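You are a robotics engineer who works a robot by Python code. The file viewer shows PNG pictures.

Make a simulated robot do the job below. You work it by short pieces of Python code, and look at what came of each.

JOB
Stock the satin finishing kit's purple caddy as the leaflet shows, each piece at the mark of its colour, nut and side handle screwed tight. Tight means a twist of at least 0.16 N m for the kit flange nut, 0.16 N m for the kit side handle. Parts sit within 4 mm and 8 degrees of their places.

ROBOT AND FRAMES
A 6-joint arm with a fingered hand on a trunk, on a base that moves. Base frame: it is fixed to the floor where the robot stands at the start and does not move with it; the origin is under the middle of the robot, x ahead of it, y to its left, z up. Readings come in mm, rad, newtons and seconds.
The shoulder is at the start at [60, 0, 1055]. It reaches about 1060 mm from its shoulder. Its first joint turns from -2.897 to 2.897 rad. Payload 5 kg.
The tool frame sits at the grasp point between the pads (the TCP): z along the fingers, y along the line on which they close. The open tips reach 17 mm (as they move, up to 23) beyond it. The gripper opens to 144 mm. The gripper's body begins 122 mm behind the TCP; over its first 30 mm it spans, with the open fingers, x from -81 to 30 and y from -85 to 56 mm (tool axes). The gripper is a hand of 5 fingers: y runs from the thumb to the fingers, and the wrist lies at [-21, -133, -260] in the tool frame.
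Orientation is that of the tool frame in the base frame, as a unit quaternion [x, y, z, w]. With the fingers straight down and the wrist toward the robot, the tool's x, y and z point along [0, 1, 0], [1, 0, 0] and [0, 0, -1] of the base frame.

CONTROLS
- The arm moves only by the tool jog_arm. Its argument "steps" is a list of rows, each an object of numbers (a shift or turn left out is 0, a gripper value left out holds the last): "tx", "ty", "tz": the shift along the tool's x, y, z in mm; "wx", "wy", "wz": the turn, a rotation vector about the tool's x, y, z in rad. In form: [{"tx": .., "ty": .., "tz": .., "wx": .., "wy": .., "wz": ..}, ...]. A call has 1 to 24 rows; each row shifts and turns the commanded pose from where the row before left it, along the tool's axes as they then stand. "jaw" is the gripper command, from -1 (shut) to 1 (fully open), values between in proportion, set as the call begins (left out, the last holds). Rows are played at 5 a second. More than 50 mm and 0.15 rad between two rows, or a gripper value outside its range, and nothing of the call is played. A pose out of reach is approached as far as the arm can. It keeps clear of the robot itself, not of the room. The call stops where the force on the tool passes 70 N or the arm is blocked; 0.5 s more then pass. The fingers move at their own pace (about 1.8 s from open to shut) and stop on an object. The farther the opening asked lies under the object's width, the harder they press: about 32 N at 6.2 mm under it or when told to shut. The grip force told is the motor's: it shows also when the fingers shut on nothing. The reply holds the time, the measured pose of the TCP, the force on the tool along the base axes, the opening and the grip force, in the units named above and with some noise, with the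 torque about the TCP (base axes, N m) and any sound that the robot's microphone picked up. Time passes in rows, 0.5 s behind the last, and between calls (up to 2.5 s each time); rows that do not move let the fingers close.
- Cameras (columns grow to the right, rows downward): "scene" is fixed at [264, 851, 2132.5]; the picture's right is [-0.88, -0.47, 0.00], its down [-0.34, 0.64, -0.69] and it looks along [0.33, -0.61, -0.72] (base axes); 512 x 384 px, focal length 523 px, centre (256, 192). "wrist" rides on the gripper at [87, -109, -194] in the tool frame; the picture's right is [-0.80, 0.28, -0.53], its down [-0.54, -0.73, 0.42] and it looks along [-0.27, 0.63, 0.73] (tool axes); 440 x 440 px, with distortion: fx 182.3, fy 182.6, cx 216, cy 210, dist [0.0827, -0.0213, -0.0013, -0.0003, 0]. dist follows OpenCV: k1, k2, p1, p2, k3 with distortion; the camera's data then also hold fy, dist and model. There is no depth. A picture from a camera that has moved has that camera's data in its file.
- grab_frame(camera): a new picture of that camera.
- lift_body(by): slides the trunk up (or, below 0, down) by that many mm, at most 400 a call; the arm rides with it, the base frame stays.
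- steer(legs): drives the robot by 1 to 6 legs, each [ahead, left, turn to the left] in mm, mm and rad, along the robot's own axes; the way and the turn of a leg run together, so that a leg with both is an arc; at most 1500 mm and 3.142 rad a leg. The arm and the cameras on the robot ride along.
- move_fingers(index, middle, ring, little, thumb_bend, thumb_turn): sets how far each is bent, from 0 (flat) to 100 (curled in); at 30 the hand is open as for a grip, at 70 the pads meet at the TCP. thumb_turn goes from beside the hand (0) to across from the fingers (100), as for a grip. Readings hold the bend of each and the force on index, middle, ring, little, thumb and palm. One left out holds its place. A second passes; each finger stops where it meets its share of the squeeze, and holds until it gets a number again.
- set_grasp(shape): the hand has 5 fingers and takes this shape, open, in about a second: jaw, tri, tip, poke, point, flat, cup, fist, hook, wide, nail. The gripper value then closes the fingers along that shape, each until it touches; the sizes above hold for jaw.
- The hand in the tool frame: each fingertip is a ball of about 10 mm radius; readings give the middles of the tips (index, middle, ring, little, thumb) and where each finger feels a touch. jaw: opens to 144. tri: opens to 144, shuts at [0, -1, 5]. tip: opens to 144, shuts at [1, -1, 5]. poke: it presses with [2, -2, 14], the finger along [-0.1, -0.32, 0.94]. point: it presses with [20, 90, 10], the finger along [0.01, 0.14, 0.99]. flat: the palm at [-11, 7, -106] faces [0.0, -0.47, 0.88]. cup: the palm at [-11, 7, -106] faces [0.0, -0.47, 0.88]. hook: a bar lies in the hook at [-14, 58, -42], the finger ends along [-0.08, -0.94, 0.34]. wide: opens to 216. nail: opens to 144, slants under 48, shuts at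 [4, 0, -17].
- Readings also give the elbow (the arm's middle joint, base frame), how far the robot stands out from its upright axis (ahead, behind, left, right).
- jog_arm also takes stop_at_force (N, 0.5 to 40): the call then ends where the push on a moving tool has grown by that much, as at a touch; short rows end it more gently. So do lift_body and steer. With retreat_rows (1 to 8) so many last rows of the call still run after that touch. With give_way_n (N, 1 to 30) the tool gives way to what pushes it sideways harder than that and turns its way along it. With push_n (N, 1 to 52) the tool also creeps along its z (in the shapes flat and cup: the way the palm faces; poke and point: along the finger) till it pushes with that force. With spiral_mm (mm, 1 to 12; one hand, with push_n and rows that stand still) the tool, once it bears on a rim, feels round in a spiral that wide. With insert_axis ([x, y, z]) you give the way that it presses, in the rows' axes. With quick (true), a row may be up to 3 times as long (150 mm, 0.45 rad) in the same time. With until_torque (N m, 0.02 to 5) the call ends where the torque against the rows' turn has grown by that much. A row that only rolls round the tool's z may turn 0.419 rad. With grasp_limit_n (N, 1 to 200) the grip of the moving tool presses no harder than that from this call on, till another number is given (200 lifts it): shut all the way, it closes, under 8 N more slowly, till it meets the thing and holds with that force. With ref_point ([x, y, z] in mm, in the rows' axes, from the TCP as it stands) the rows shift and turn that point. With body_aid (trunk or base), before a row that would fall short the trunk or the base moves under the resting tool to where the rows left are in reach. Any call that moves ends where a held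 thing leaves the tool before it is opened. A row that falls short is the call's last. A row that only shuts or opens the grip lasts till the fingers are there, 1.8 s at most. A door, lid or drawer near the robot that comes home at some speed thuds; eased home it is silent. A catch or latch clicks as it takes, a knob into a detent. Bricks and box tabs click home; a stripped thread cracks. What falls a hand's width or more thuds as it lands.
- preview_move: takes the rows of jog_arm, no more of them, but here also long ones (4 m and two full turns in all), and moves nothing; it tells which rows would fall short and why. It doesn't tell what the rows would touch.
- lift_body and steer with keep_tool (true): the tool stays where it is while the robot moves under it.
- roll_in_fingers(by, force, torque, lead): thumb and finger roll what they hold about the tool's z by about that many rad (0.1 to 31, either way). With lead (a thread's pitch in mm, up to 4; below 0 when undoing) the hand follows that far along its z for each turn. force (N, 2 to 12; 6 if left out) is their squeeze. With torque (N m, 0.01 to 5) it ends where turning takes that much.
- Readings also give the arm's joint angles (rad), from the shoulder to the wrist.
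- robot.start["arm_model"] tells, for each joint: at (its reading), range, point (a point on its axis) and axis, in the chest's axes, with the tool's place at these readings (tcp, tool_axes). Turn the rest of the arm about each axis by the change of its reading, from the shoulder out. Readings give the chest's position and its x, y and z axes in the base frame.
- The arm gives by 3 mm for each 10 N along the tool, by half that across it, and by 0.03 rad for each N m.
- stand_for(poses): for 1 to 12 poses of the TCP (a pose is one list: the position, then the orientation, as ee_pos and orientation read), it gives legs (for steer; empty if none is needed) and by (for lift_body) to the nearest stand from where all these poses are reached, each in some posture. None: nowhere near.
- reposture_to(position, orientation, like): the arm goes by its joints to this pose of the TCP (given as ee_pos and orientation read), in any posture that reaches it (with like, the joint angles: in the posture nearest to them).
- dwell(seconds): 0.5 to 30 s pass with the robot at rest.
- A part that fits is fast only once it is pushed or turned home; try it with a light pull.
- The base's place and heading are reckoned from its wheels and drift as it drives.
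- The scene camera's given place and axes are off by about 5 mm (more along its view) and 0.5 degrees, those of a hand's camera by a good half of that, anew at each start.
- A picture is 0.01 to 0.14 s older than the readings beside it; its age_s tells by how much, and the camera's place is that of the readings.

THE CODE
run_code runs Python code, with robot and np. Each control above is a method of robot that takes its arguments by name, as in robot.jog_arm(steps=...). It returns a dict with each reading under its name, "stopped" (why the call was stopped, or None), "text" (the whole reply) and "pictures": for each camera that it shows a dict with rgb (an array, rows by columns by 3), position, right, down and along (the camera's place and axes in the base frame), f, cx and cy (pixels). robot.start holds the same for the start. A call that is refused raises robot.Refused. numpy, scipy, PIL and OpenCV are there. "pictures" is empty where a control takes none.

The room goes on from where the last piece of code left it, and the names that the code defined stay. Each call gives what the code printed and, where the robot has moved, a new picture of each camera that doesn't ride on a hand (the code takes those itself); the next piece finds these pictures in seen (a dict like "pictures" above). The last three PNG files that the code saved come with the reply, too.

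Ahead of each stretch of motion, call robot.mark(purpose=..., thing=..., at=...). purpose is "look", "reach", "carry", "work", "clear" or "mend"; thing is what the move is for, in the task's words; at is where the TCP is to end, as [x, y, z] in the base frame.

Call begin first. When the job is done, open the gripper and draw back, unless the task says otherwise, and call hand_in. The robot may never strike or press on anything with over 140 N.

Request:
begin()

```text
The code runs in /workdir/runs/start0.
t: 0.0
ee_pos: [285.8, -408.1, 1142.0]
orientation: [0.707, 0.707, 0.0, 0.0]
force: [-1.0, -0.1, -0.2]
moment: [0.0, 0.02, 0.0]
grip_width: 143.7
finger_force: 0.1
shape: jaw
bend: [30.0, 30.0, 30.0, 30.0, 30.0, 97.0]
finger forces: [0.0, 0.1, 0.0, 0.0, 0.0, 0.0]
fingertips: [[9.1, 80.9, 5.1], [-16.2, 82.5, 6.7], [-39.4, 82.6, 0.1], [-61.4, 79.5, -25.4], [0.7, -83.3, 2.6]]
joint angles: [1.356, -0.037, 0.0, 1.721, 0.166, 1.614, -1.95]
elbow: [64.4, -25.7, 1411.9]
trunk travel left (down, up): [-464.0, 126.0]
robot x, y, heading: [0.9, -0.2, 0.0]
stands out: [394.0, 319.0, 319.0, 496.0]
chest position: [0.3, -1.7, 1055.1]
chest axes: [[1.0, 0.0, 0.0], [0.0, 1.0, 0.0006], [0.0, -0.0006, 1.0]]
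at 0 s; pictures: scene
```

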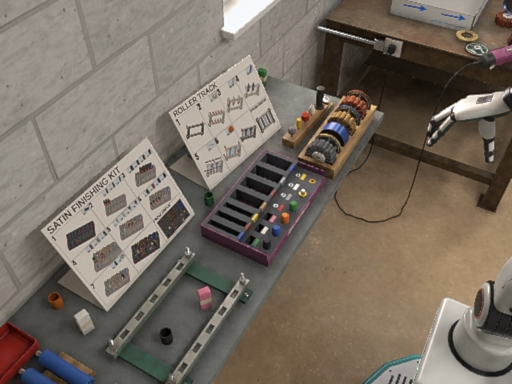

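```python
from PIL import Image
import json
s=robot.start
for k,v in s.items():
    if k not in('pictures','text'): print(k,v)
for k,p in s['pictures'].items():
    print(k,{a:b for a,b in p.items() if a!='rgb'})
def save(p,name,scale=3,crop=None):
    im=Image.fromarray(p['rgb'] if isinstance(p,dict) else p)
    if crop: im=im.crop(crop)
    im=im.resize((int(im.width*scale),int(im.height*scale)),Image.LANCZOS)
    im.save(name)
sc0=s['pictures']['scene']
save(sc0,'a.png',3)
r=robot.grab_frame(camera='wrist')
w=r['pictures']['wrist']
print({a:b for a,b in w.items() if a!='rgb'})
save(w,'b.png',2)
```

```text
stopped None
t 0.0
ee_pos [285.8, -408.1, 1142.0]
orientation [0.707, 0.707, 0.0, 0.0]
force [-1.0, -0.1, -0.2]
moment [0.0, 0.02, 0.0]
grip_width 143.7
finger_force 0.1
shape jaw
bend [30.0, 30.0, 30.0, 30.0, 30.0, 97.0]
finger forces [0.0, 0.1, 0.0, 0.0, 0.0, 0.0]
fingertips [[9.1, 80.9, 5.1], [-16.2, 82.5, 6.7], [-39.4, 82.6, 0.1], [-61.4, 79.5, -25.4], [0.7, -83.3, 2.6]]
joint angles [1.356, -0.037, 0.0, 1.721, 0.166, 1.614, -1.95]
elbow [64.4, -25.7, 1411.9]
trunk travel left (down, up) [-464.0, 126.0]
robot x, y, heading [0.9, -0.2, 0.0]
stands out [394.0, 319.0, 319.0, 496.0]
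chest position [0.3, -1.7, 1055.1]
chest axes [[1.0, 0.0, 0.0], [0.0, 1.0, 0.0006], [0.0, -0.0006, 1.0]]
arm_model {'at': [1.3563, -0.03648, 0.0, 1.72107, 0.16546, 1.61391, -1.94883], 'range': [[-2.86234, 2.86234], [-1.46608, 2.05949], [0.0, 0.0], [0.03491, 2.56563], [-2.86234, 2.86234], [-2.86234, 2.86234], [-3.00197, 3.00197]], 'point': [[60.0, 0.5, -171.4], [60.0, 0.6, 0.2], [59.2, 4.5, 106.3], [65.6, -24.8, 355.2], [94.3, -156.5, 379.2], [153.3, -427.4, 347.7], [195.4, -427.4, 291.8]], 'axis': [[0.0, -0.0006, -1.0], [0.9771, 0.2128, -0.0002], [0.0, 0.0, 0.0], [0.9771, 0.2128, -0.0002], [0.2114, -0.9709, -0.1129], [0.9437, -0.3196, 0.0851], [0.6018, -0.0004, -0.7986]], 'slides': [False, False, False, False, False, False, False], 'tcp': [286.6, -406.2, 87.5], 'tool_axes': [[0.0, 1.0, -0.0005], [1.0, 0.0, 0.0], [0.0, -0.0005, -1.0]]}
scene {'position': array([ 264. ,  851. , 2132.5]), 'right': array([-0.8805, -0.474 ,  0.    ]), 'down': array([-0.343 ,  0.6371, -0.6903]), 'along': array([ 0.3272, -0.6078, -0.7235]), 'f': 523.1, 'cx': 256.0, 'cy': 192.0, 'age_s': 0.059}
wrist {'position': array([ 176.3, -319.1, 1336.2]), 'right': array([ 0.2844, -0.797 ,  0.5329]), 'down': array([-0.7254, -0.5424, -0.4239]), 'along': array([ 0.6268, -0.2659, -0.7324]), 'f': 182.3, 'cx': 216.0, 'cy': 210.0, 'fy': 182.6, 'dist': array([ 0.0827, -0.0213, -0.0013, -0.0003,  0.    ]), 'model': 'radial', 'age_s': 0.02}
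{'position': array([ 176.3, -319.1, 1336.2]), 'right': array([ 0.2844, -0.797 ,  0.5329]), 'down': array([-0.7254, -0.5424, -0.4239]), 'along': array([ 0.6268, -0.2659, -0.7324]), 'f': 182.3, 'cx': 216.0, 'cy': 210.0, 'fy': 182.6, 'dist': array([ 0.0827, -0.0213, -0.0013, -0.0003,  0.    ]), 'model': 'radial', 'age_s': 0.02}
at 0 s; pictures: a.png, b.png
```

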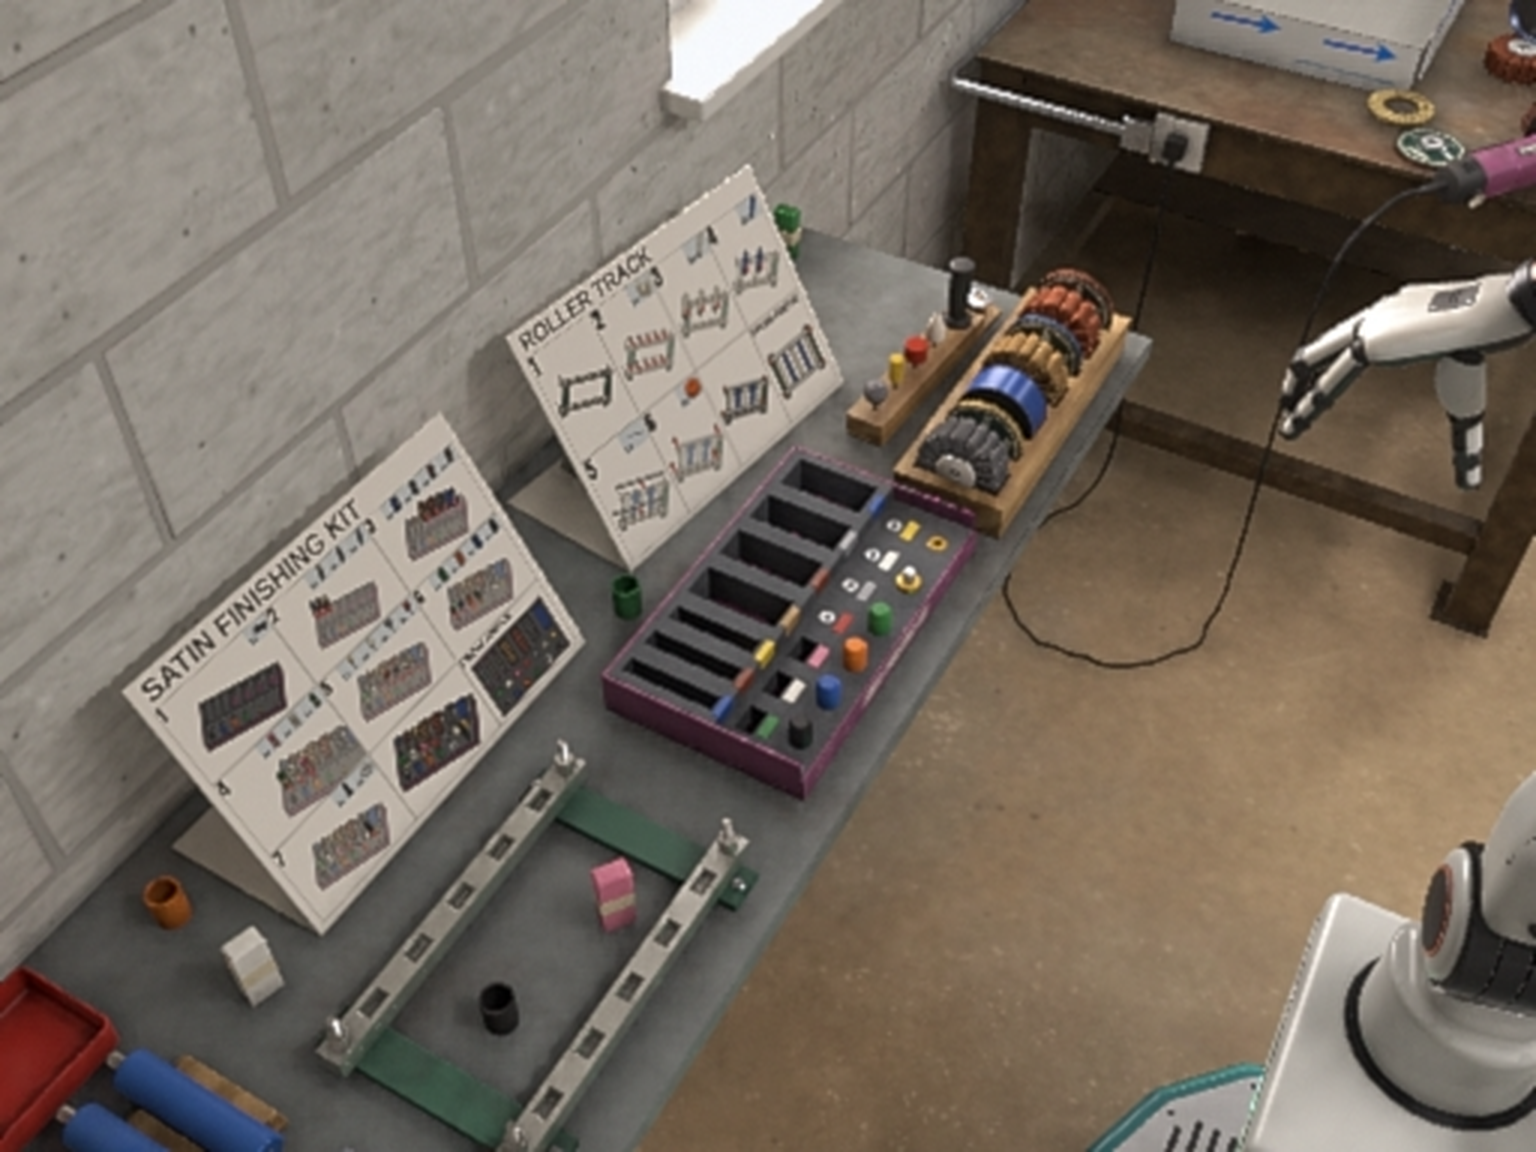

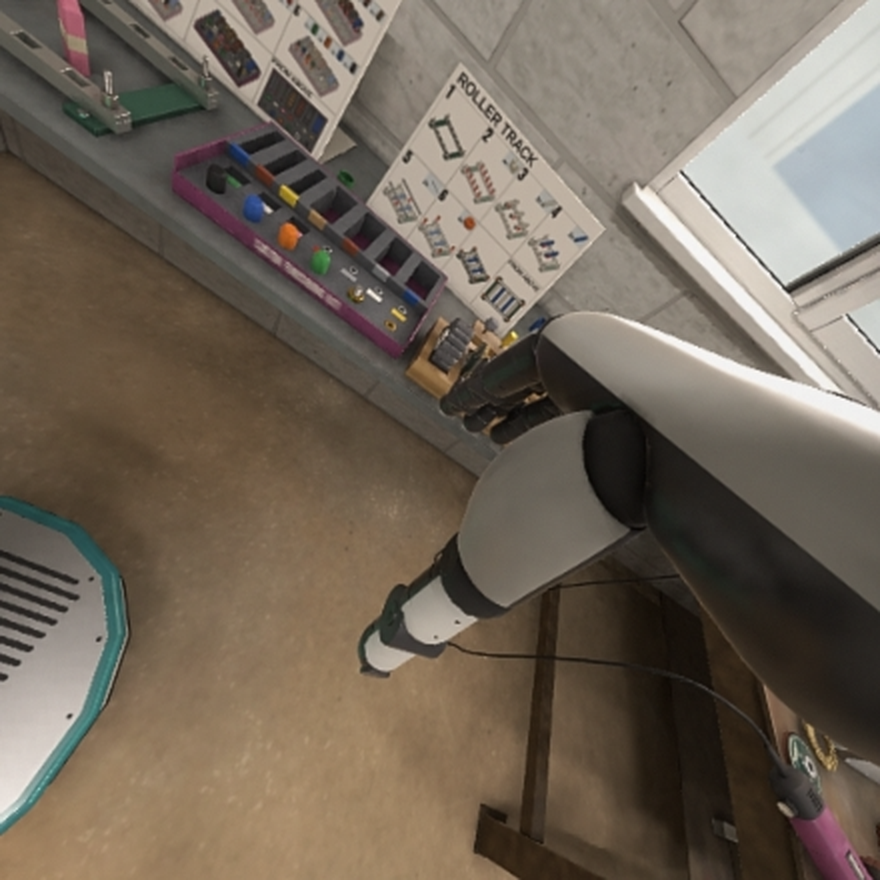

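```python
import cv2
def grab(cam,n=6):
    ps=[robot.grab_frame(camera=cam)['pictures'][cam] for i in range(n)]
    p=dict(ps[-1]); p['rgb']=np.clip(np.mean([q['rgb'].astype(float) for q in ps],0)+.5,0,255).astype(np.uint8)
    p['position']=np.mean([q['position'] for q in ps],0)
    return p
sc0=grab('scene',10)
w0=grab('wrist',10)
save(sc0,'a.png',8,(35,130,200,315))
save(sc0,'b.png',8,(190,75,390,275))
save(w0,'c.png',6,(0,0,280,230))
```

```text
at 0 s; pictures: a.png, b.png, c.png
```

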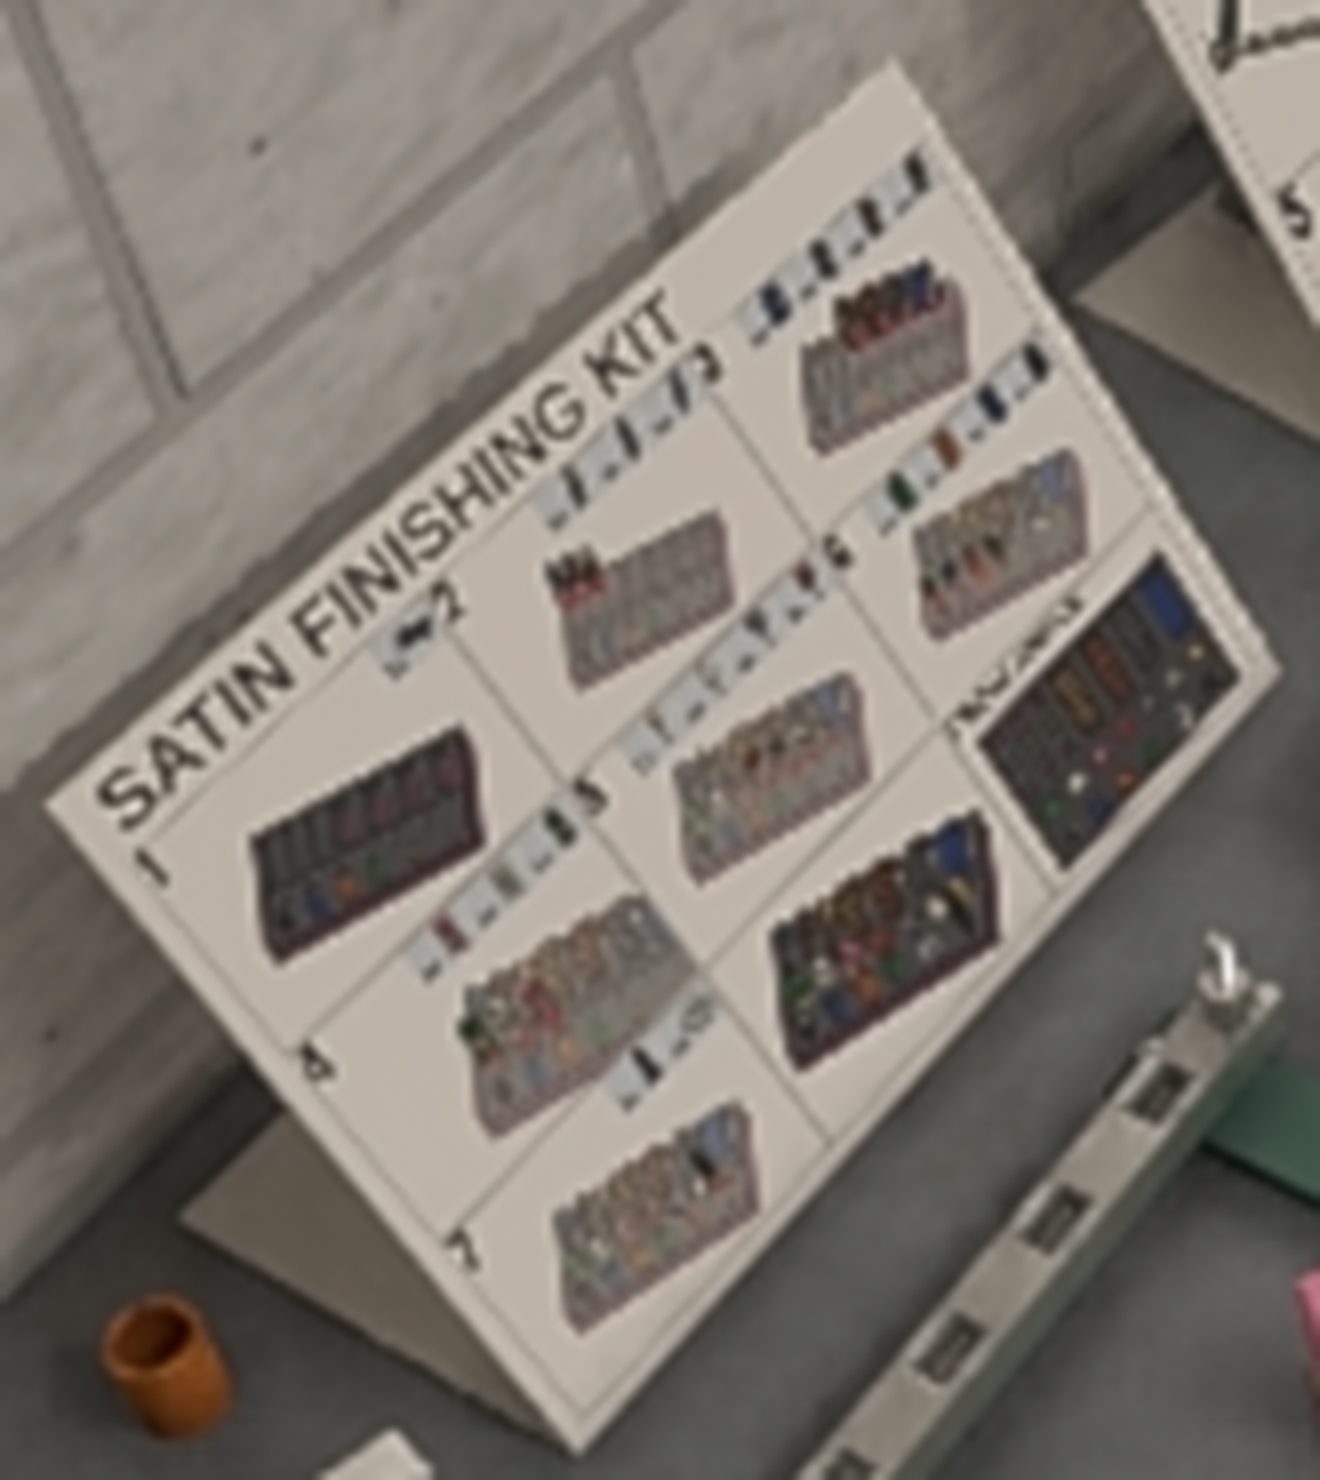

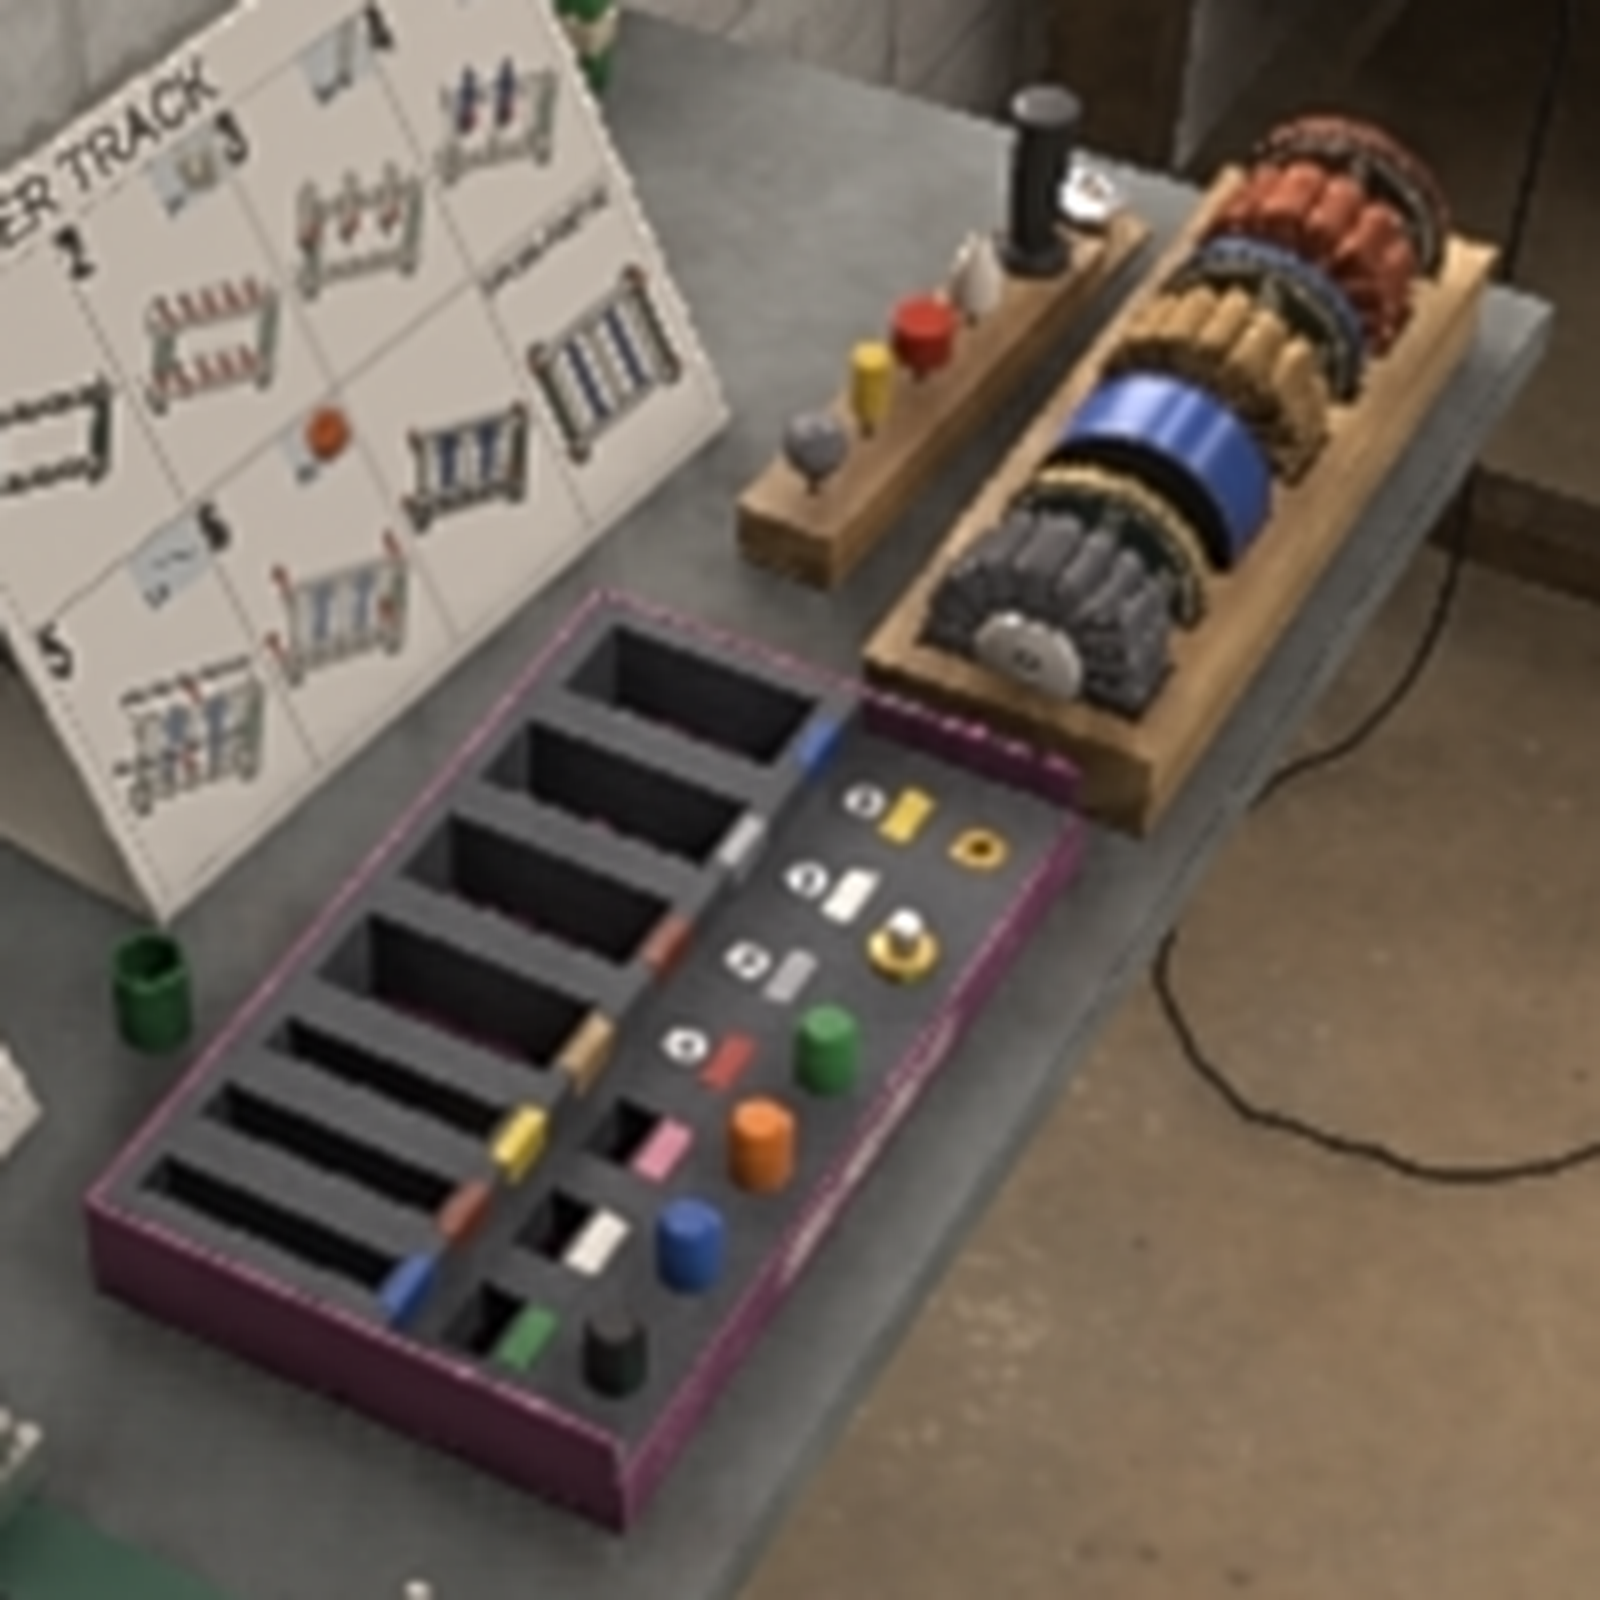

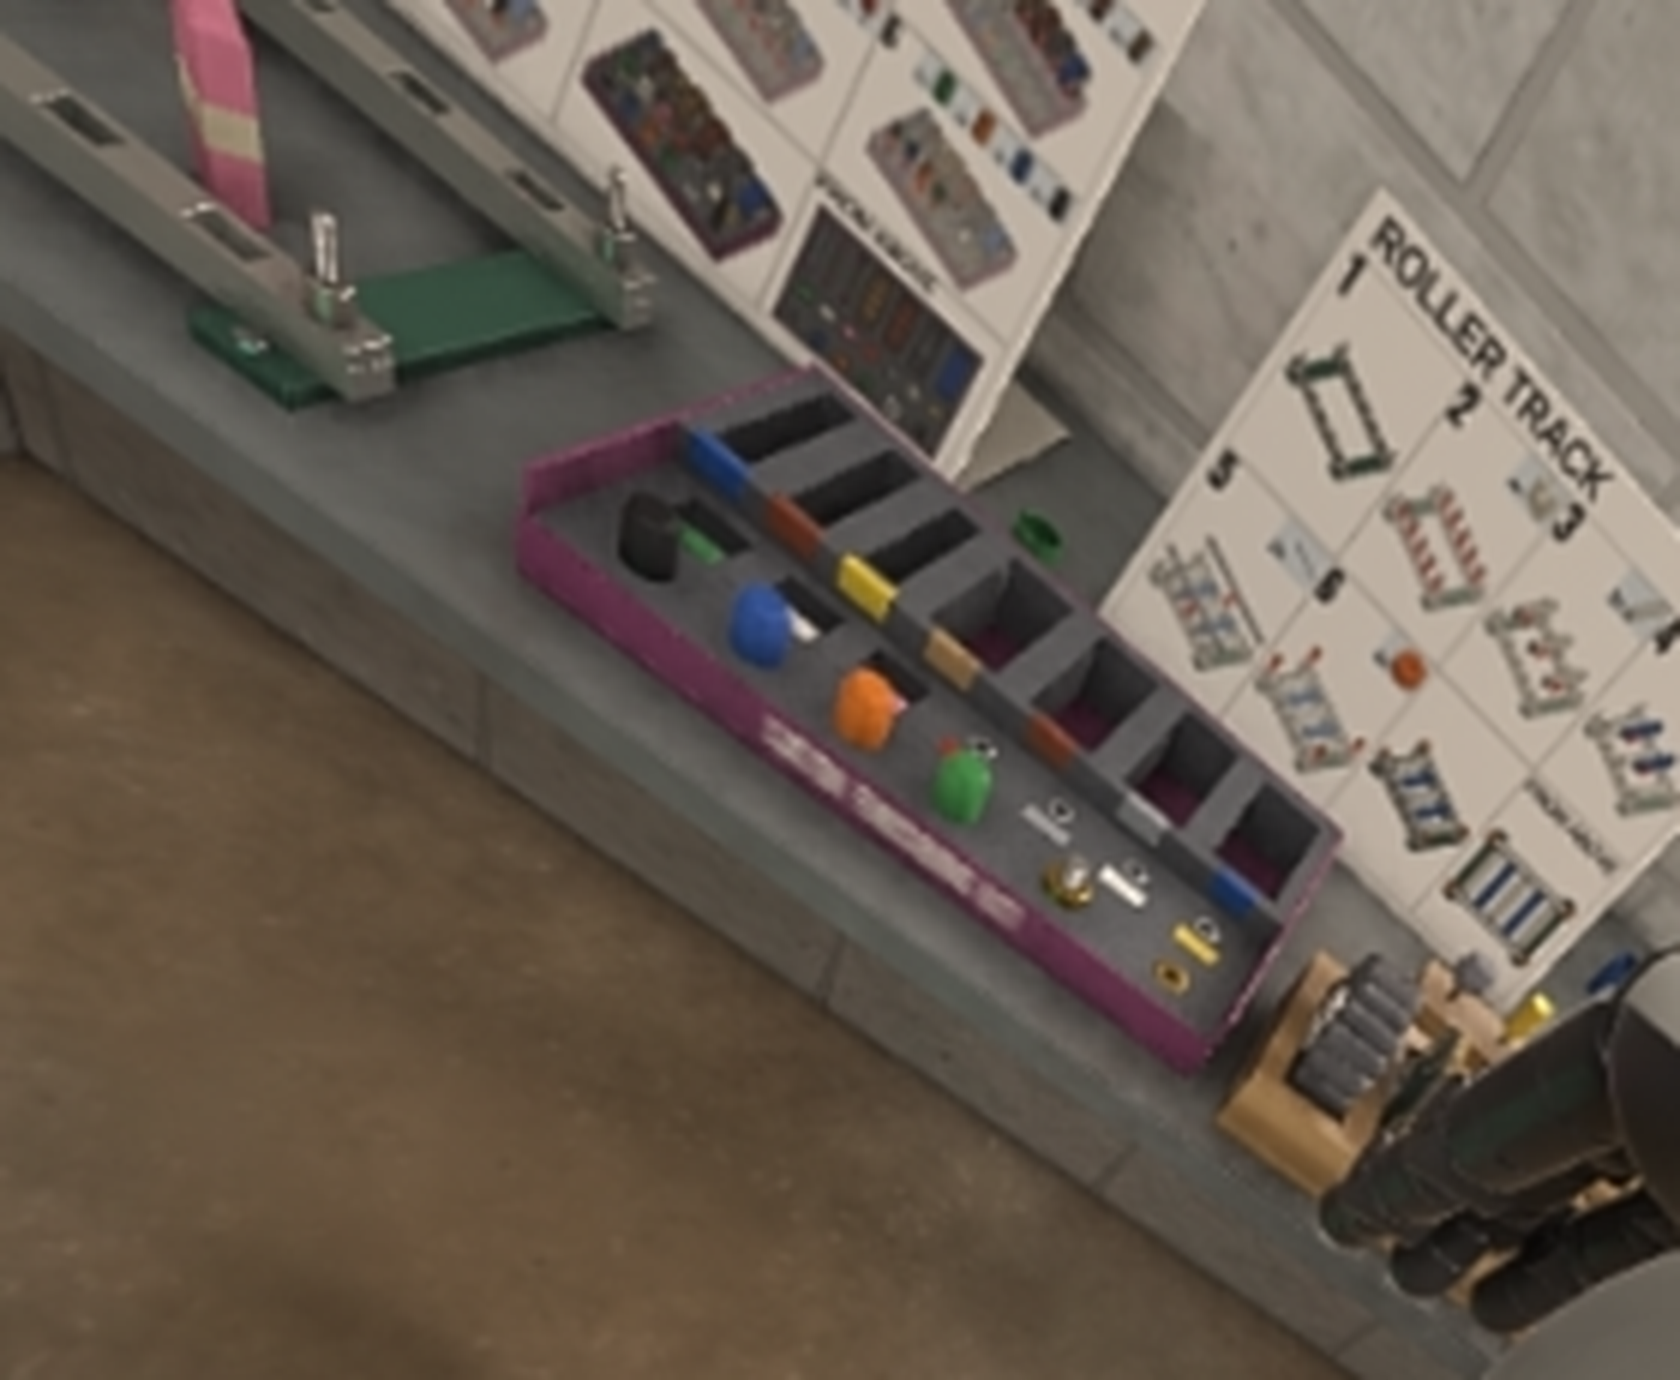

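```python
from scipy.spatial.transform import Rotation as Rot
np.set_printoptions(precision=1,suppress=True,linewidth=160)
def camR(p):
    M=np.array([p['right'],p['down'],p['along']]).T
    U,S,Vt=np.linalg.svd(M); return U@Vt
def Kd(p):
    K=np.array([[p['f'],0,p['cx']],[0,p.get('fy',p['f']),p['cy']],[0,0,1.]])
    return K,np.array(p.get('dist',np.zeros(5)),float)
def ray(p,uv):
    K,d=Kd(p)
    n=cv2.undistortPointsIter(np.array(uv,float).reshape(-1,1,2),K,d,None,None,(3,50,1e-9)).reshape(-1,2)
    v=np.c_[n,np.ones(len(n))]@camR(p).T
    v/=np.linalg.norm(v,axis=1)[:,None]
    return v[0] if np.ndim(uv)==1 else v
def proj(p,X):
    X=np.array(X,float); one=X.ndim==1; X=X.reshape(-1,3)
    K,d=Kd(p); c=(X-p['position'])@camR(p)
    x=c[:,0]/c[:,2]; y=c[:,1]/c[:,2]; r2=x*x+y*y
    k=1+d[0]*r2+d[1]*r2**2+d[4]*r2**3
    xd=x*k+2*d[2]*x*y+d[3]*(r2+2*x*x); yd=y*k+d[2]*(r2+2*y*y)+2*d[3]*x*y
    uv=np.c_[K[0,0]*xd+K[0,2],K[1,1]*yd+K[1,2]]
    return uv[0] if one else uv
def onz(p,uv,z):
    v=ray(p,uv); o=np.array(p['position'])
    if v.ndim==1: return o+v*(z-o[2])/v[2]
    return o+v*((z-o[2])/v[:,2])[:,None]
def tri(obs):
    A=np.zeros((3,3));b=np.zeros(3)
    for p,uv in obs:
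        v=ray(p,uv);M=np.eye(3)-np.outer(v,v);A+=M;b+=M@p['position']
    X=np.linalg.solve(A,b)
    return X,[float(np.round(np.linalg.norm(proj(p,X)-uv),1)) for p,uv in obs]
def px(uv,scale,crop=(0,0)): return np.array(uv,float)/scale+np.array(crop[:2])-0.5
S=lambda u,v:px((u,v),8,(190,75)); W=lambda u,v:px((u,v),6)
pairs={'corner BL':((90,1205),(812,368)),'corner BR':((603,592),(1338,835)),'corner FL bottom':((625,1532),(520,572)),
'handle hole':((979,848),(1171,975)),'hole yellow':((864,800),(1207,930)),'hole white':((806,880),(1135,873)),'hole grey':((746,960),(1060,808)),'hole red':((685,1045),(982,748)),
'green peg top':((828,1022),(965,775)),'orange top':((762,1117),(862,695)),'blue top':((690,1217),(757,610)),'green sleeve top':((150,957),(1040,528)),'grey ball':((815,445),(1472,972)),'yellow top':((871,352),(1540,1005)),'roller leaflet BL':((165,922),(1098,612))}
for k,(a,b) in pairs.items():
    print(k,*tri([(sc0,S(*a)),(w0,W(*b))]))
```

```text
corner BL [905.9  18.6 903. ] [1.2, 1.0]
corner BR [ 893.9 -384.8  903.8] [0.5, 0.4]
corner FL bottom [671.7  24.6 852.3] [1.4, 1.4]
handle hole [ 691.  -338.6  883.2] [0.9, 0.9]
hole yellow [ 746.3 -342.6  882.4] [0.9, 0.8]
hole white [ 747.7 -288.4  881.8] [1.0, 0.9]
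hole grey [ 748.8 -233.1  884.3] [1.1, 1.0]
hole red [ 750.5 -180.6  882.3] [1.1, 1.1]
green peg top [ 693.1 -193.3  909.3] [0.2, 0.2]
orange top [ 693.1 -134.3  910.4] [0.0, 0.0]
blue top [695.2 -76.5 910.2] [0.1, 0.1]
green sleeve top [ 961.6 -113.4  891. ] [1.1, 0.9]
grey ball [ 851.7 -512.1  912.8] [0.8, 0.7]
yellow top [ 848.9 -564.1  929.5] [0.4, 0.4]
roller leaflet BL [ 987.2 -161.9  856.2] [1.4, 1.1]
at 0 s; pictures: none, as the robot has not moved
```

```python
A=lambda u,v:px((u,v),3)
for k,(uv,z) in {'orange sl top':((163,890),891),'black sl top':((497,996),891),'white bar bot':((262,992),852),'pink bar bot':((618,920),852),'green bar top':((787,212),930),
 'leaf1 BL':((322,934),852),'leaf1 BR':((585,641),852),'leaf2 BL':((630,570),852),'leaf2 BR':((843,385),852),'leaf1 back':((173,848),852),'leaf2 back':((508,502),852),
 'bench corner':((1152,340),852),'bench edge':((640,1130),852),'bench back R':((805,228),852),'wall L':((40,950),852),
 'rack FL':((1000,535),852),'rack FR top':((1130,318),885),'rack BL top':((894,468),885),'stand FL':((880,448),852),'stand BL':((848,432),852),'handle top':((962,264),960),'nut':((978,298),895),
 'track1':((563,748),900),'track2':((727,826),900),'track3':((337,1025),900)}.items():
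    print(k,onz(sc0,A(*uv),z))
print(tri([(sc0,A(750,165)),(w0,px((605,230),2))]),tri([(sc0,A(505,337)),(w0,px((461,63),2))]))
print(tri([(sc0,A(668,93)),(w0,px((634,183),2))]))
print(tri([(sc0,A(612,868)),(w0,px((200,0),6))]))
save(sc0,'a.png',10,(240,55,390,185))
save(w0,'b.png',10,(190,130,310,230))
save(sc0,'c.png',6,(30,240,270,384))
```

```text
orange sl top [1128.   421.7  891. ]
black sl top [795.6 364.6 891. ]
white bar bot [1001.   446.4  852. ]
pink bar bot [758.2 231.4 852. ]
green bar top [1112.9 -776.1  930. ]
leaf1 BL [991.8 374.  852. ]
leaf1 BR [974.3 -45.8 852. ]
leaf2 BL [ 987.8 -160.1  852. ]
leaf2 BR [ 921.5 -568.4  852. ]
leaf1 back [1180.1  368.   852. ]
leaf2 back [1173.7 -186.8  852. ]
bench corner [ 604.3 -844.6  852. ]
bench edge [633.8 394.7 852. ]
bench back R [1126.2 -857.9  852. ]
wall L [1209.3  510.1  852. ]
rack FL [ 640.4 -411.1  852. ]
rack FR top [ 635.9 -831.9  885. ]
rack BL top [ 783.6 -423.3  885. ]
stand FL [ 827.8 -481.7  852. ]
stand BL [ 875.5 -489.8  852. ]
handle top [ 840.  -737.1  960. ]
nut [ 823.  -764.9  895. ]
track1 [890.3 116.  900. ]
track2 [703.1 119.8 900. ]
track3 [896.2 455.3 900. ]
(array([1071.1, -600.6, 1113.9]), [1.0, 0.9]) (array([1139.4, -186.8, 1113. ]), [1.3, 1.1])
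(array([1182.9, -602.6, 1178.6]), [1.2, 1.2])
(array([762.6, 225.8, 932.2]), [0.9, 0.9])
at 0 s; pictures: a.png, b.png, c.png
```

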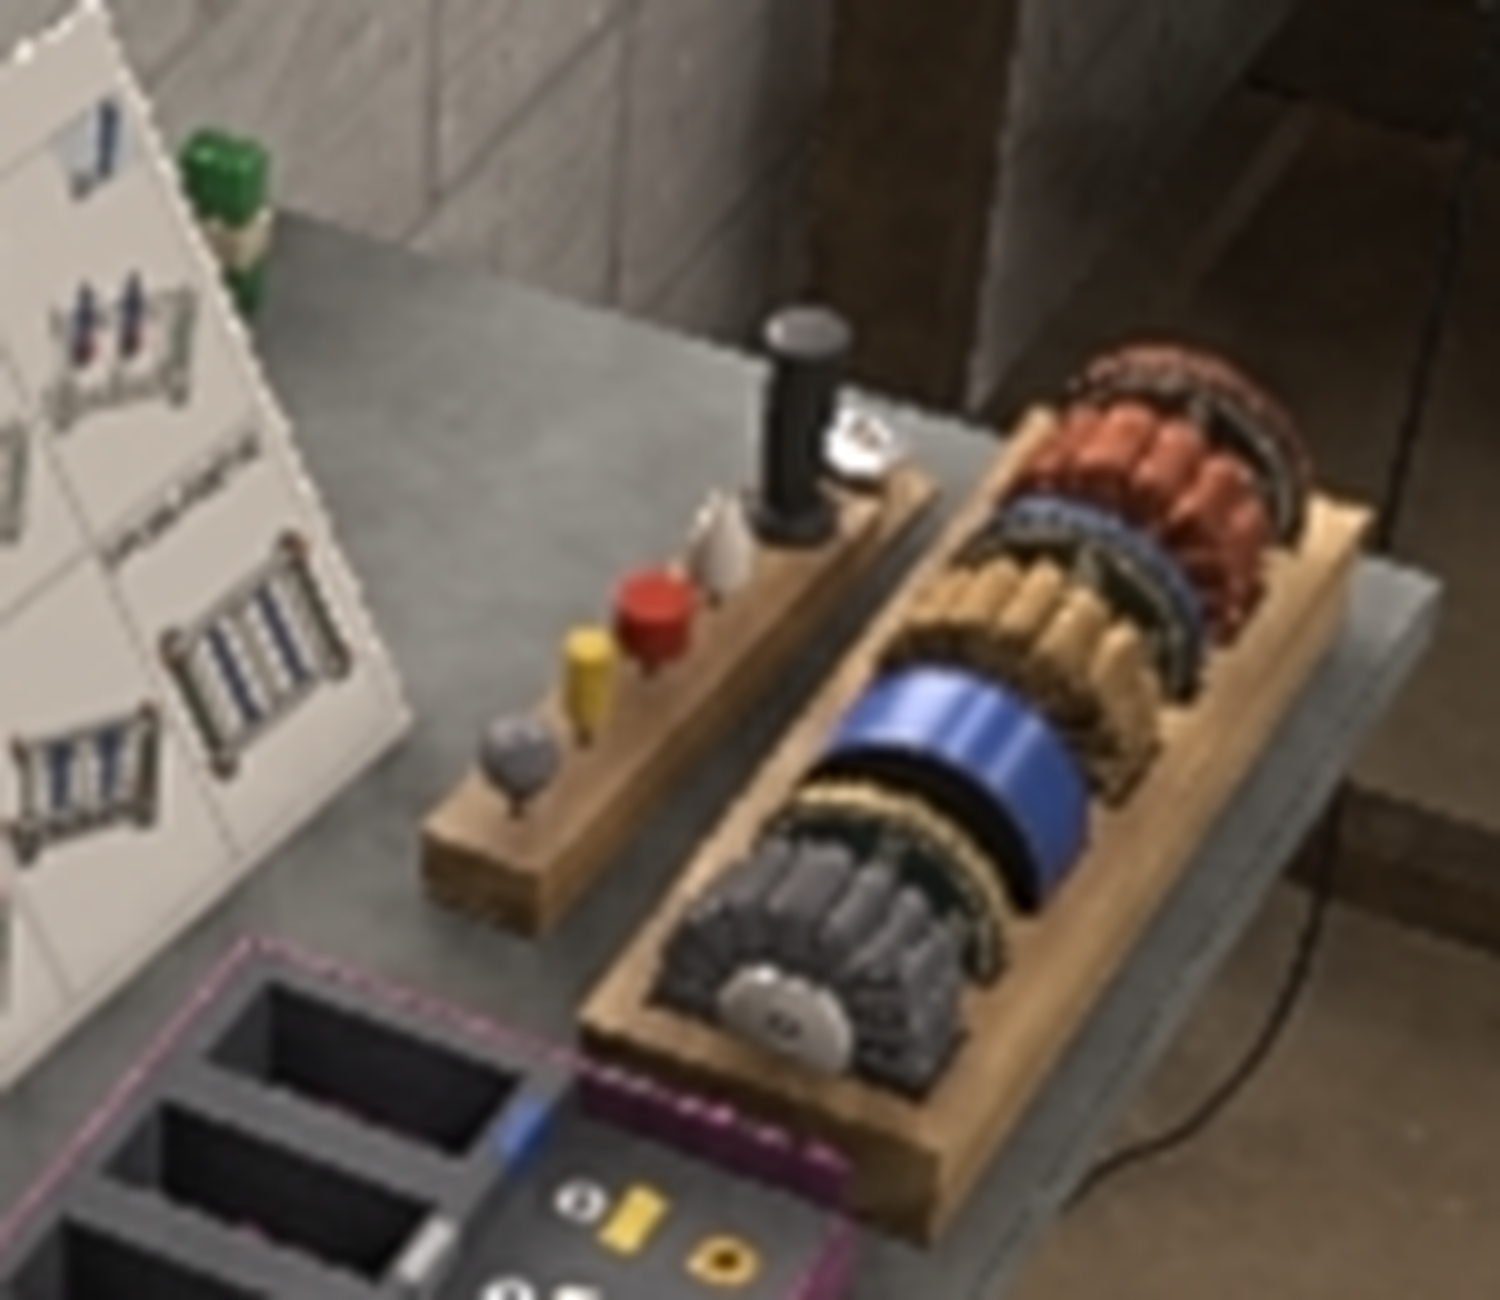

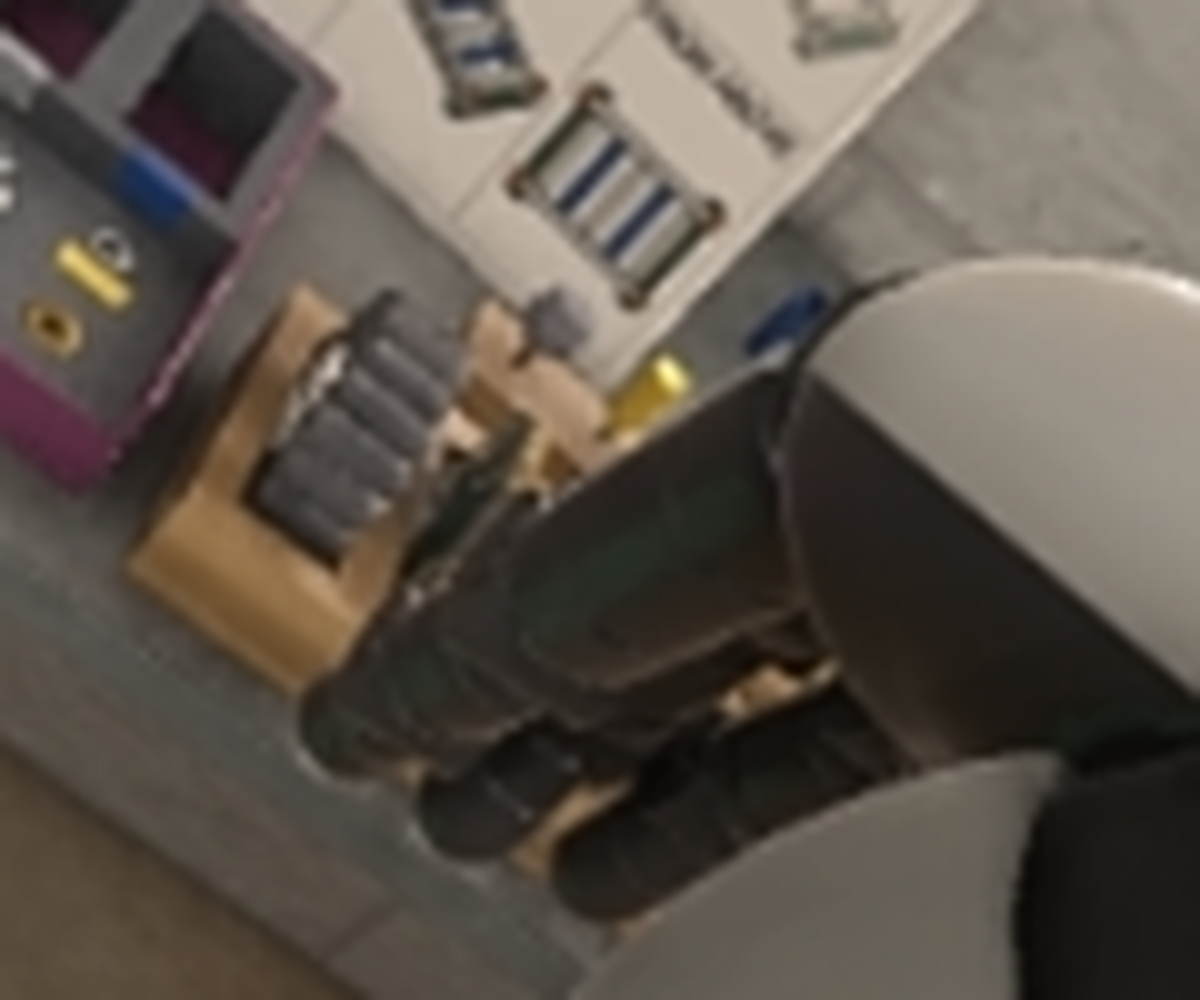

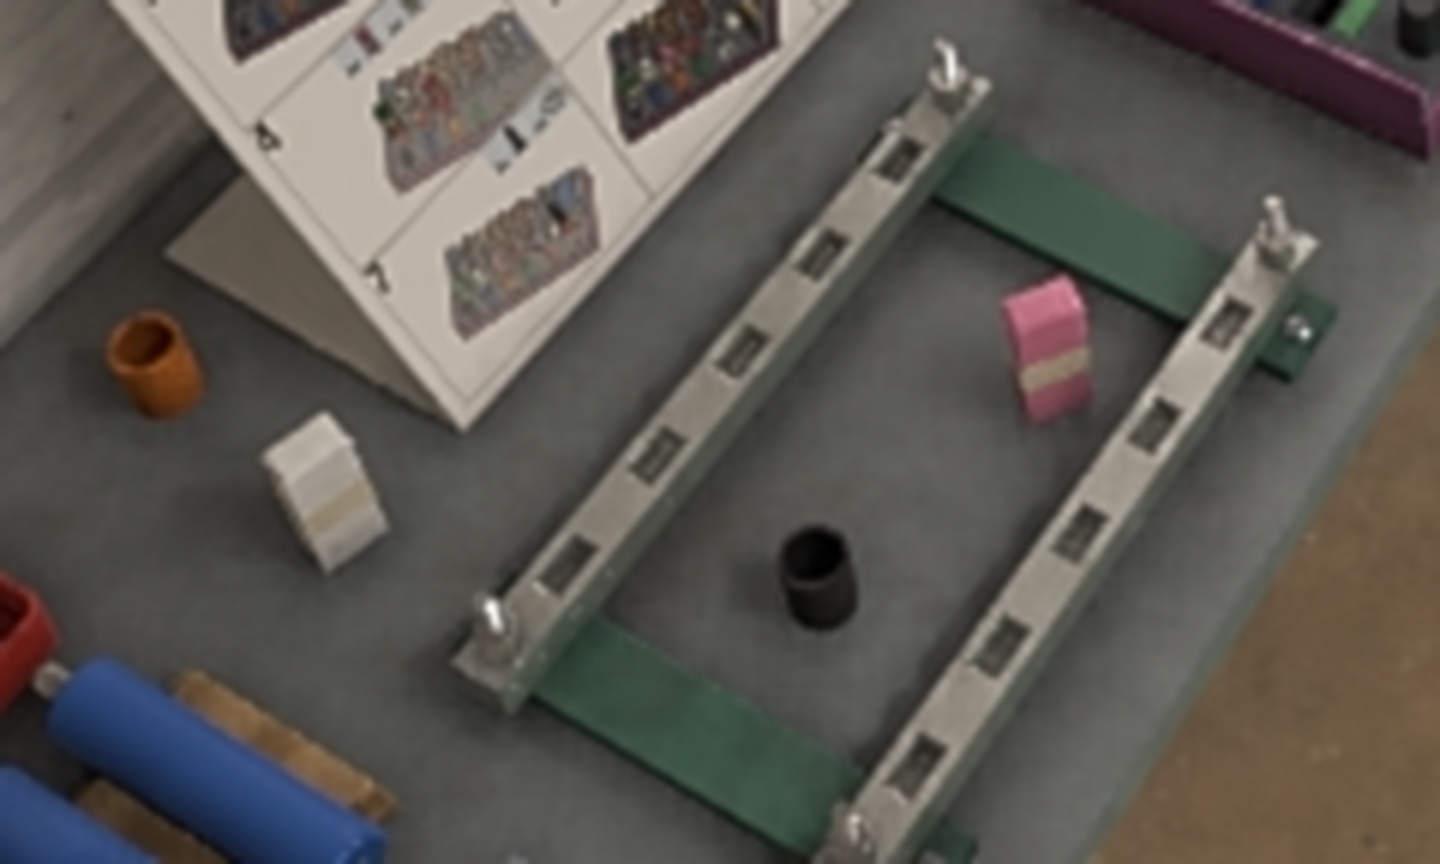

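```python
def Rdown(yaw=0.,pitch=0.,roll=0.):
    # yaw (deg) about base z; pitch>0: fingers lean forward (along tool +y); roll about tool y
    R0=np.array([[0,1,0],[1,0,0],[0,0,-1.]]).T
    return Rot.from_euler('z',yaw,degrees=True).as_matrix()@R0@Rot.from_euler('x',-pitch,degrees=True).as_matrix()@Rot.from_euler('y',roll,degrees=True).as_matrix()
Q=lambda R:[float(a) for a in Rot.from_matrix(R).as_quat()]
P=lambda p,R:[float(a) for a in p]+Q(R)
print(Rdown(0,20))
sets={'main':[P((710,-800,900),Rdown()),P((710,-440,900),Rdown()),P((840,-10,920),Rdown()),P((690,-20,920),Rdown()),P((830,-780,900),Rdown())],
'green':[P((1113,-776,915),Rdown(-20))],'orange':[P((1128,421,880),Rdown(20))]}
sets['all']=sets['main']+sets['green']+sets['orange']
sets['main+green']=sets['main']+sets['green']
for k,v in sets.items():
    r=robot.stand_for(poses=v); print(k,r['text'] if 'text' in r else r)
print(onz(sc0,A(1100,665),0),onz(sc0,A(1005,590),0),onz(sc0,A(1460,625),0), onz(sc0,A(1300,150),800))
for uv in [(160,250),(275,330),(365,397),(470,475)]: print(onz(w0,px(uv,2),0))
```

```text
[[ 0.   0.9  0.3]
 [ 1.   0.   0. ]
 [ 0.   0.3 -0.9]]
main legs: [[225.0, -375.0, 0.0]]
by: 0.0
green legs: [[375.0, -525.0, 0.0]]
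by: 0.0
orange legs: [[375.0, 150.0, 0.0]]
by: 0.0
all legs: None
by: None
main+green legs: [[525.0, -300.0, 0.0]]
by: -200.0
[  607.2 -1029.9     0. ] [  826.6 -1120.2     0. ] [   61.7 -1432.4     0. ] [  570.  -1492.1   800. ]
[1256.8  467.9    0. ]
[1243.3    1.4    0. ]
[1209.5 -456.    -0. ]
[ 1165.5 -1088.6     0. ]
at 0 s; pictures: scene
```

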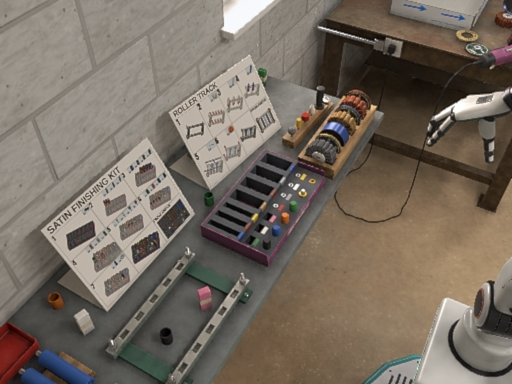

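```python
am=robot.start['arm_model']
q0=np.array(am['at']); rng=np.array(am['range']); pts=np.array(am['point']); axs=np.array(am['axis'])
tcp0=np.array(am['tcp']); R0t=np.array(am['tool_axes']).T
def fk(q,allp=False):
    R=np.eye(3);t=np.zeros(3);ps=[];ax=[]
    for i in range(7):
        ps.append(R@pts[i]+t); ax.append(R@axs[i])
        if i==2: continue
        Ri=Rot.from_rotvec(axs[i]/np.linalg.norm(axs[i])*(q[i]-q0[i])).as_matrix()
        t=R@(pts[i]-Ri@pts[i])+t; R=R@Ri
    if allp: return R@tcp0+t,R@R0t,np.array(ps),np.array(ax)
    return R@tcp0+t,R@R0t
J6=[0,1,3,4,5,6]
def ik(p,R,chest,q=None,heading=0.):
    Rh=Rot.from_euler('z',heading).as_matrix()
    p=Rh.T@(np.array(p,float)-chest);R=Rh.T@R
    q=np.array(q0 if q is None else q,float)
    for it in range(200):
        pp,RR,ps,ax=fk(q,True)
        e=np.r_[(p-pp)/300,Rot.from_matrix(R@RR.T).as_rotvec()]
        if np.linalg.norm(e)<1e-4: break
        J=np.array([np.r_[np.cross(ax[i],pp-ps[i])/300,ax[i]] for i in J6]).T
        dq=J.T@np.linalg.solve(J@J.T+1e-3*np.eye(6),e)
        dq*=min(1,0.2/np.abs(dq).max())
        q[J6]+=dq; q=np.clip(q,rng[:,0],rng[:,1])
    return q,np.linalg.norm(e)*300
for z in (600,650,700,750,800): print(z,proj(sc0,[60,0,z])*3,onz(sc0,A(1340,895),z),onz(sc0,A(1240,1140),z))
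print([onz(sc0,A(1230,1070),z) for z in (200,300,400)])
np.set_printoptions(precision=2)
tests={'rack far':(710,-800,900),'rack near':(710,-440,900),'slot1':(840,-10,920),'peg black':(695,-20,920),'nut':(830,-780,900),'green sl':(961,-113,880),'pink':(760,228,910),'black':(795,365,880),'white':(1000,446,910),'orange':(1128,421,880),'green':(1113,-776,915)}
for ch in ([230,-375,1055],[260,-300,1055],[260,-300,950]):
    print(ch)
    for k,p in tests.items():
        q,e=ik(p,Rdown(),np.array(ch)); print('  ',k,q,round(e,1))
```

```text
600 [1354.7 1165.4] [ 153.4 -305.2  600. ] [169.7  27.8 600. ]
650 [1368.7 1143.9] [ 157.  -267.5  650. ] [172.8  54.6 650. ]
700 [1383.3 1121.3] [ 160.6 -229.8  700. ] [175.9  81.5 700. ]
750 [1398.6 1097.5] [ 164.2 -192.   750. ] [179.  108.4 750. ]
800 [1414.8 1072.6] [ 167.9 -154.3  800. ] [182.  135.2 800. ]
[array([ 184.2, -273.3,  200. ]), array([ 188.4, -215.1,  300. ]), array([ 192.5, -156.9,  400. ])]
[230, -375, 1055]
   rack far [ 1.    0.4   0.    1.79  0.6   0.88 -1.8 ] 0.0
   rack near [ 0.29 -0.19  0.    2.51  0.65  0.31 -1.03] 0.0
   slot1 [-0.69  0.39  0.    1.74 -0.91  0.71  1.03] 0.0
   peg black [-0.89  0.12  0.    2.11 -1.06  0.76  1.33] 0.0
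   nut [ 0.81  0.55  0.    1.56  0.53  0.81 -1.52] 0.0
   green sl [-0.42  0.57  0.    1.58 -0.72  0.53  0.75] 0.0
   pink [-1.05  0.77  0.    1.17 -0.99  1.13  1.07] 0.0
   black [-1.09  1.33  0.    0.25 -1.    1.46  0.77] 37.2
   white [-0.94  1.46  0.    0.03 -0.82  1.22  0.68] 177.7
   orange [-0.83  1.44  0.    0.12 -0.68  1.09  0.62] 241.6
   green [ 0.55  1.35  0.    0.14  0.    1.25 -0.95] 41.4
[260, -300, 1055]
   rack far [ 1.11  0.53  0.    1.6   0.51  1.02 -1.86] 0.0
   rack near [ 0.56 -0.18  0.    2.5   0.81  0.48 -1.48] 0.0
   slot1 [-0.61  0.22  0.    1.98 -0.92  0.59  1.06] 0.0
   peg black [-0.82 -0.08  0.    2.34 -1.07  0.7   1.32] 0.0
   nut [ 0.93  0.65  0.    1.4   0.47  0.95 -1.61] 0.0
   green sl [-0.31  0.44  0.    1.79 -0.68  0.4   0.7 ] 0.0
   pink [-1.03  0.54  0.    1.55 -1.02  0.98  1.22] 0.0
   black [-1.08  1.02  0.    0.81 -1.    1.26  0.98] 0.0
   white [-0.92  1.43  0.    0.05 -0.86  1.34  0.61] 117.2
   orange [-0.8   1.43  0.    0.13 -0.71  1.14  0.58] 176.1
   green [ 0.65  1.38  0.    0.1   0.03  1.29 -1.05] 55.2
[260, -300, 950]
   rack far [ 1.11  0.42  0.    1.48  0.34  1.22 -1.75] 0.0
   rack near [ 0.56 -0.35  0.    2.35  0.36  0.76 -1.13] 0.0
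   slot1 [-0.61  0.1   0.    1.85 -0.77  0.83  0.73] 0.0
   peg black [-0.82 -0.22  0.    2.19 -0.9   0.94  0.94] 0.0
   nut [ 0.93  0.56  0.    1.27  0.3   1.15 -1.51] 0.0
   green sl [-0.31  0.31  0.    1.69 -0.53  0.64  0.4 ] 0.0
   pink [-1.03  0.45  0.    1.42 -0.98  1.19  0.98] 0.0
   black [-1.08  0.99  0.    0.61 -1.03  1.5   0.75] 0.0
   white [-0.92  1.26  0.    0.14 -0.85  1.41  0.56] 135.4
   orange [-0.8   1.26  0.    0.25 -0.74  1.16  0.58] 180.5
   green [ 0.65  1.11  0.    0.36  0.05  1.25 -1.04] 69.1
at 0 s; pictures: none, as the robot has not moved
```

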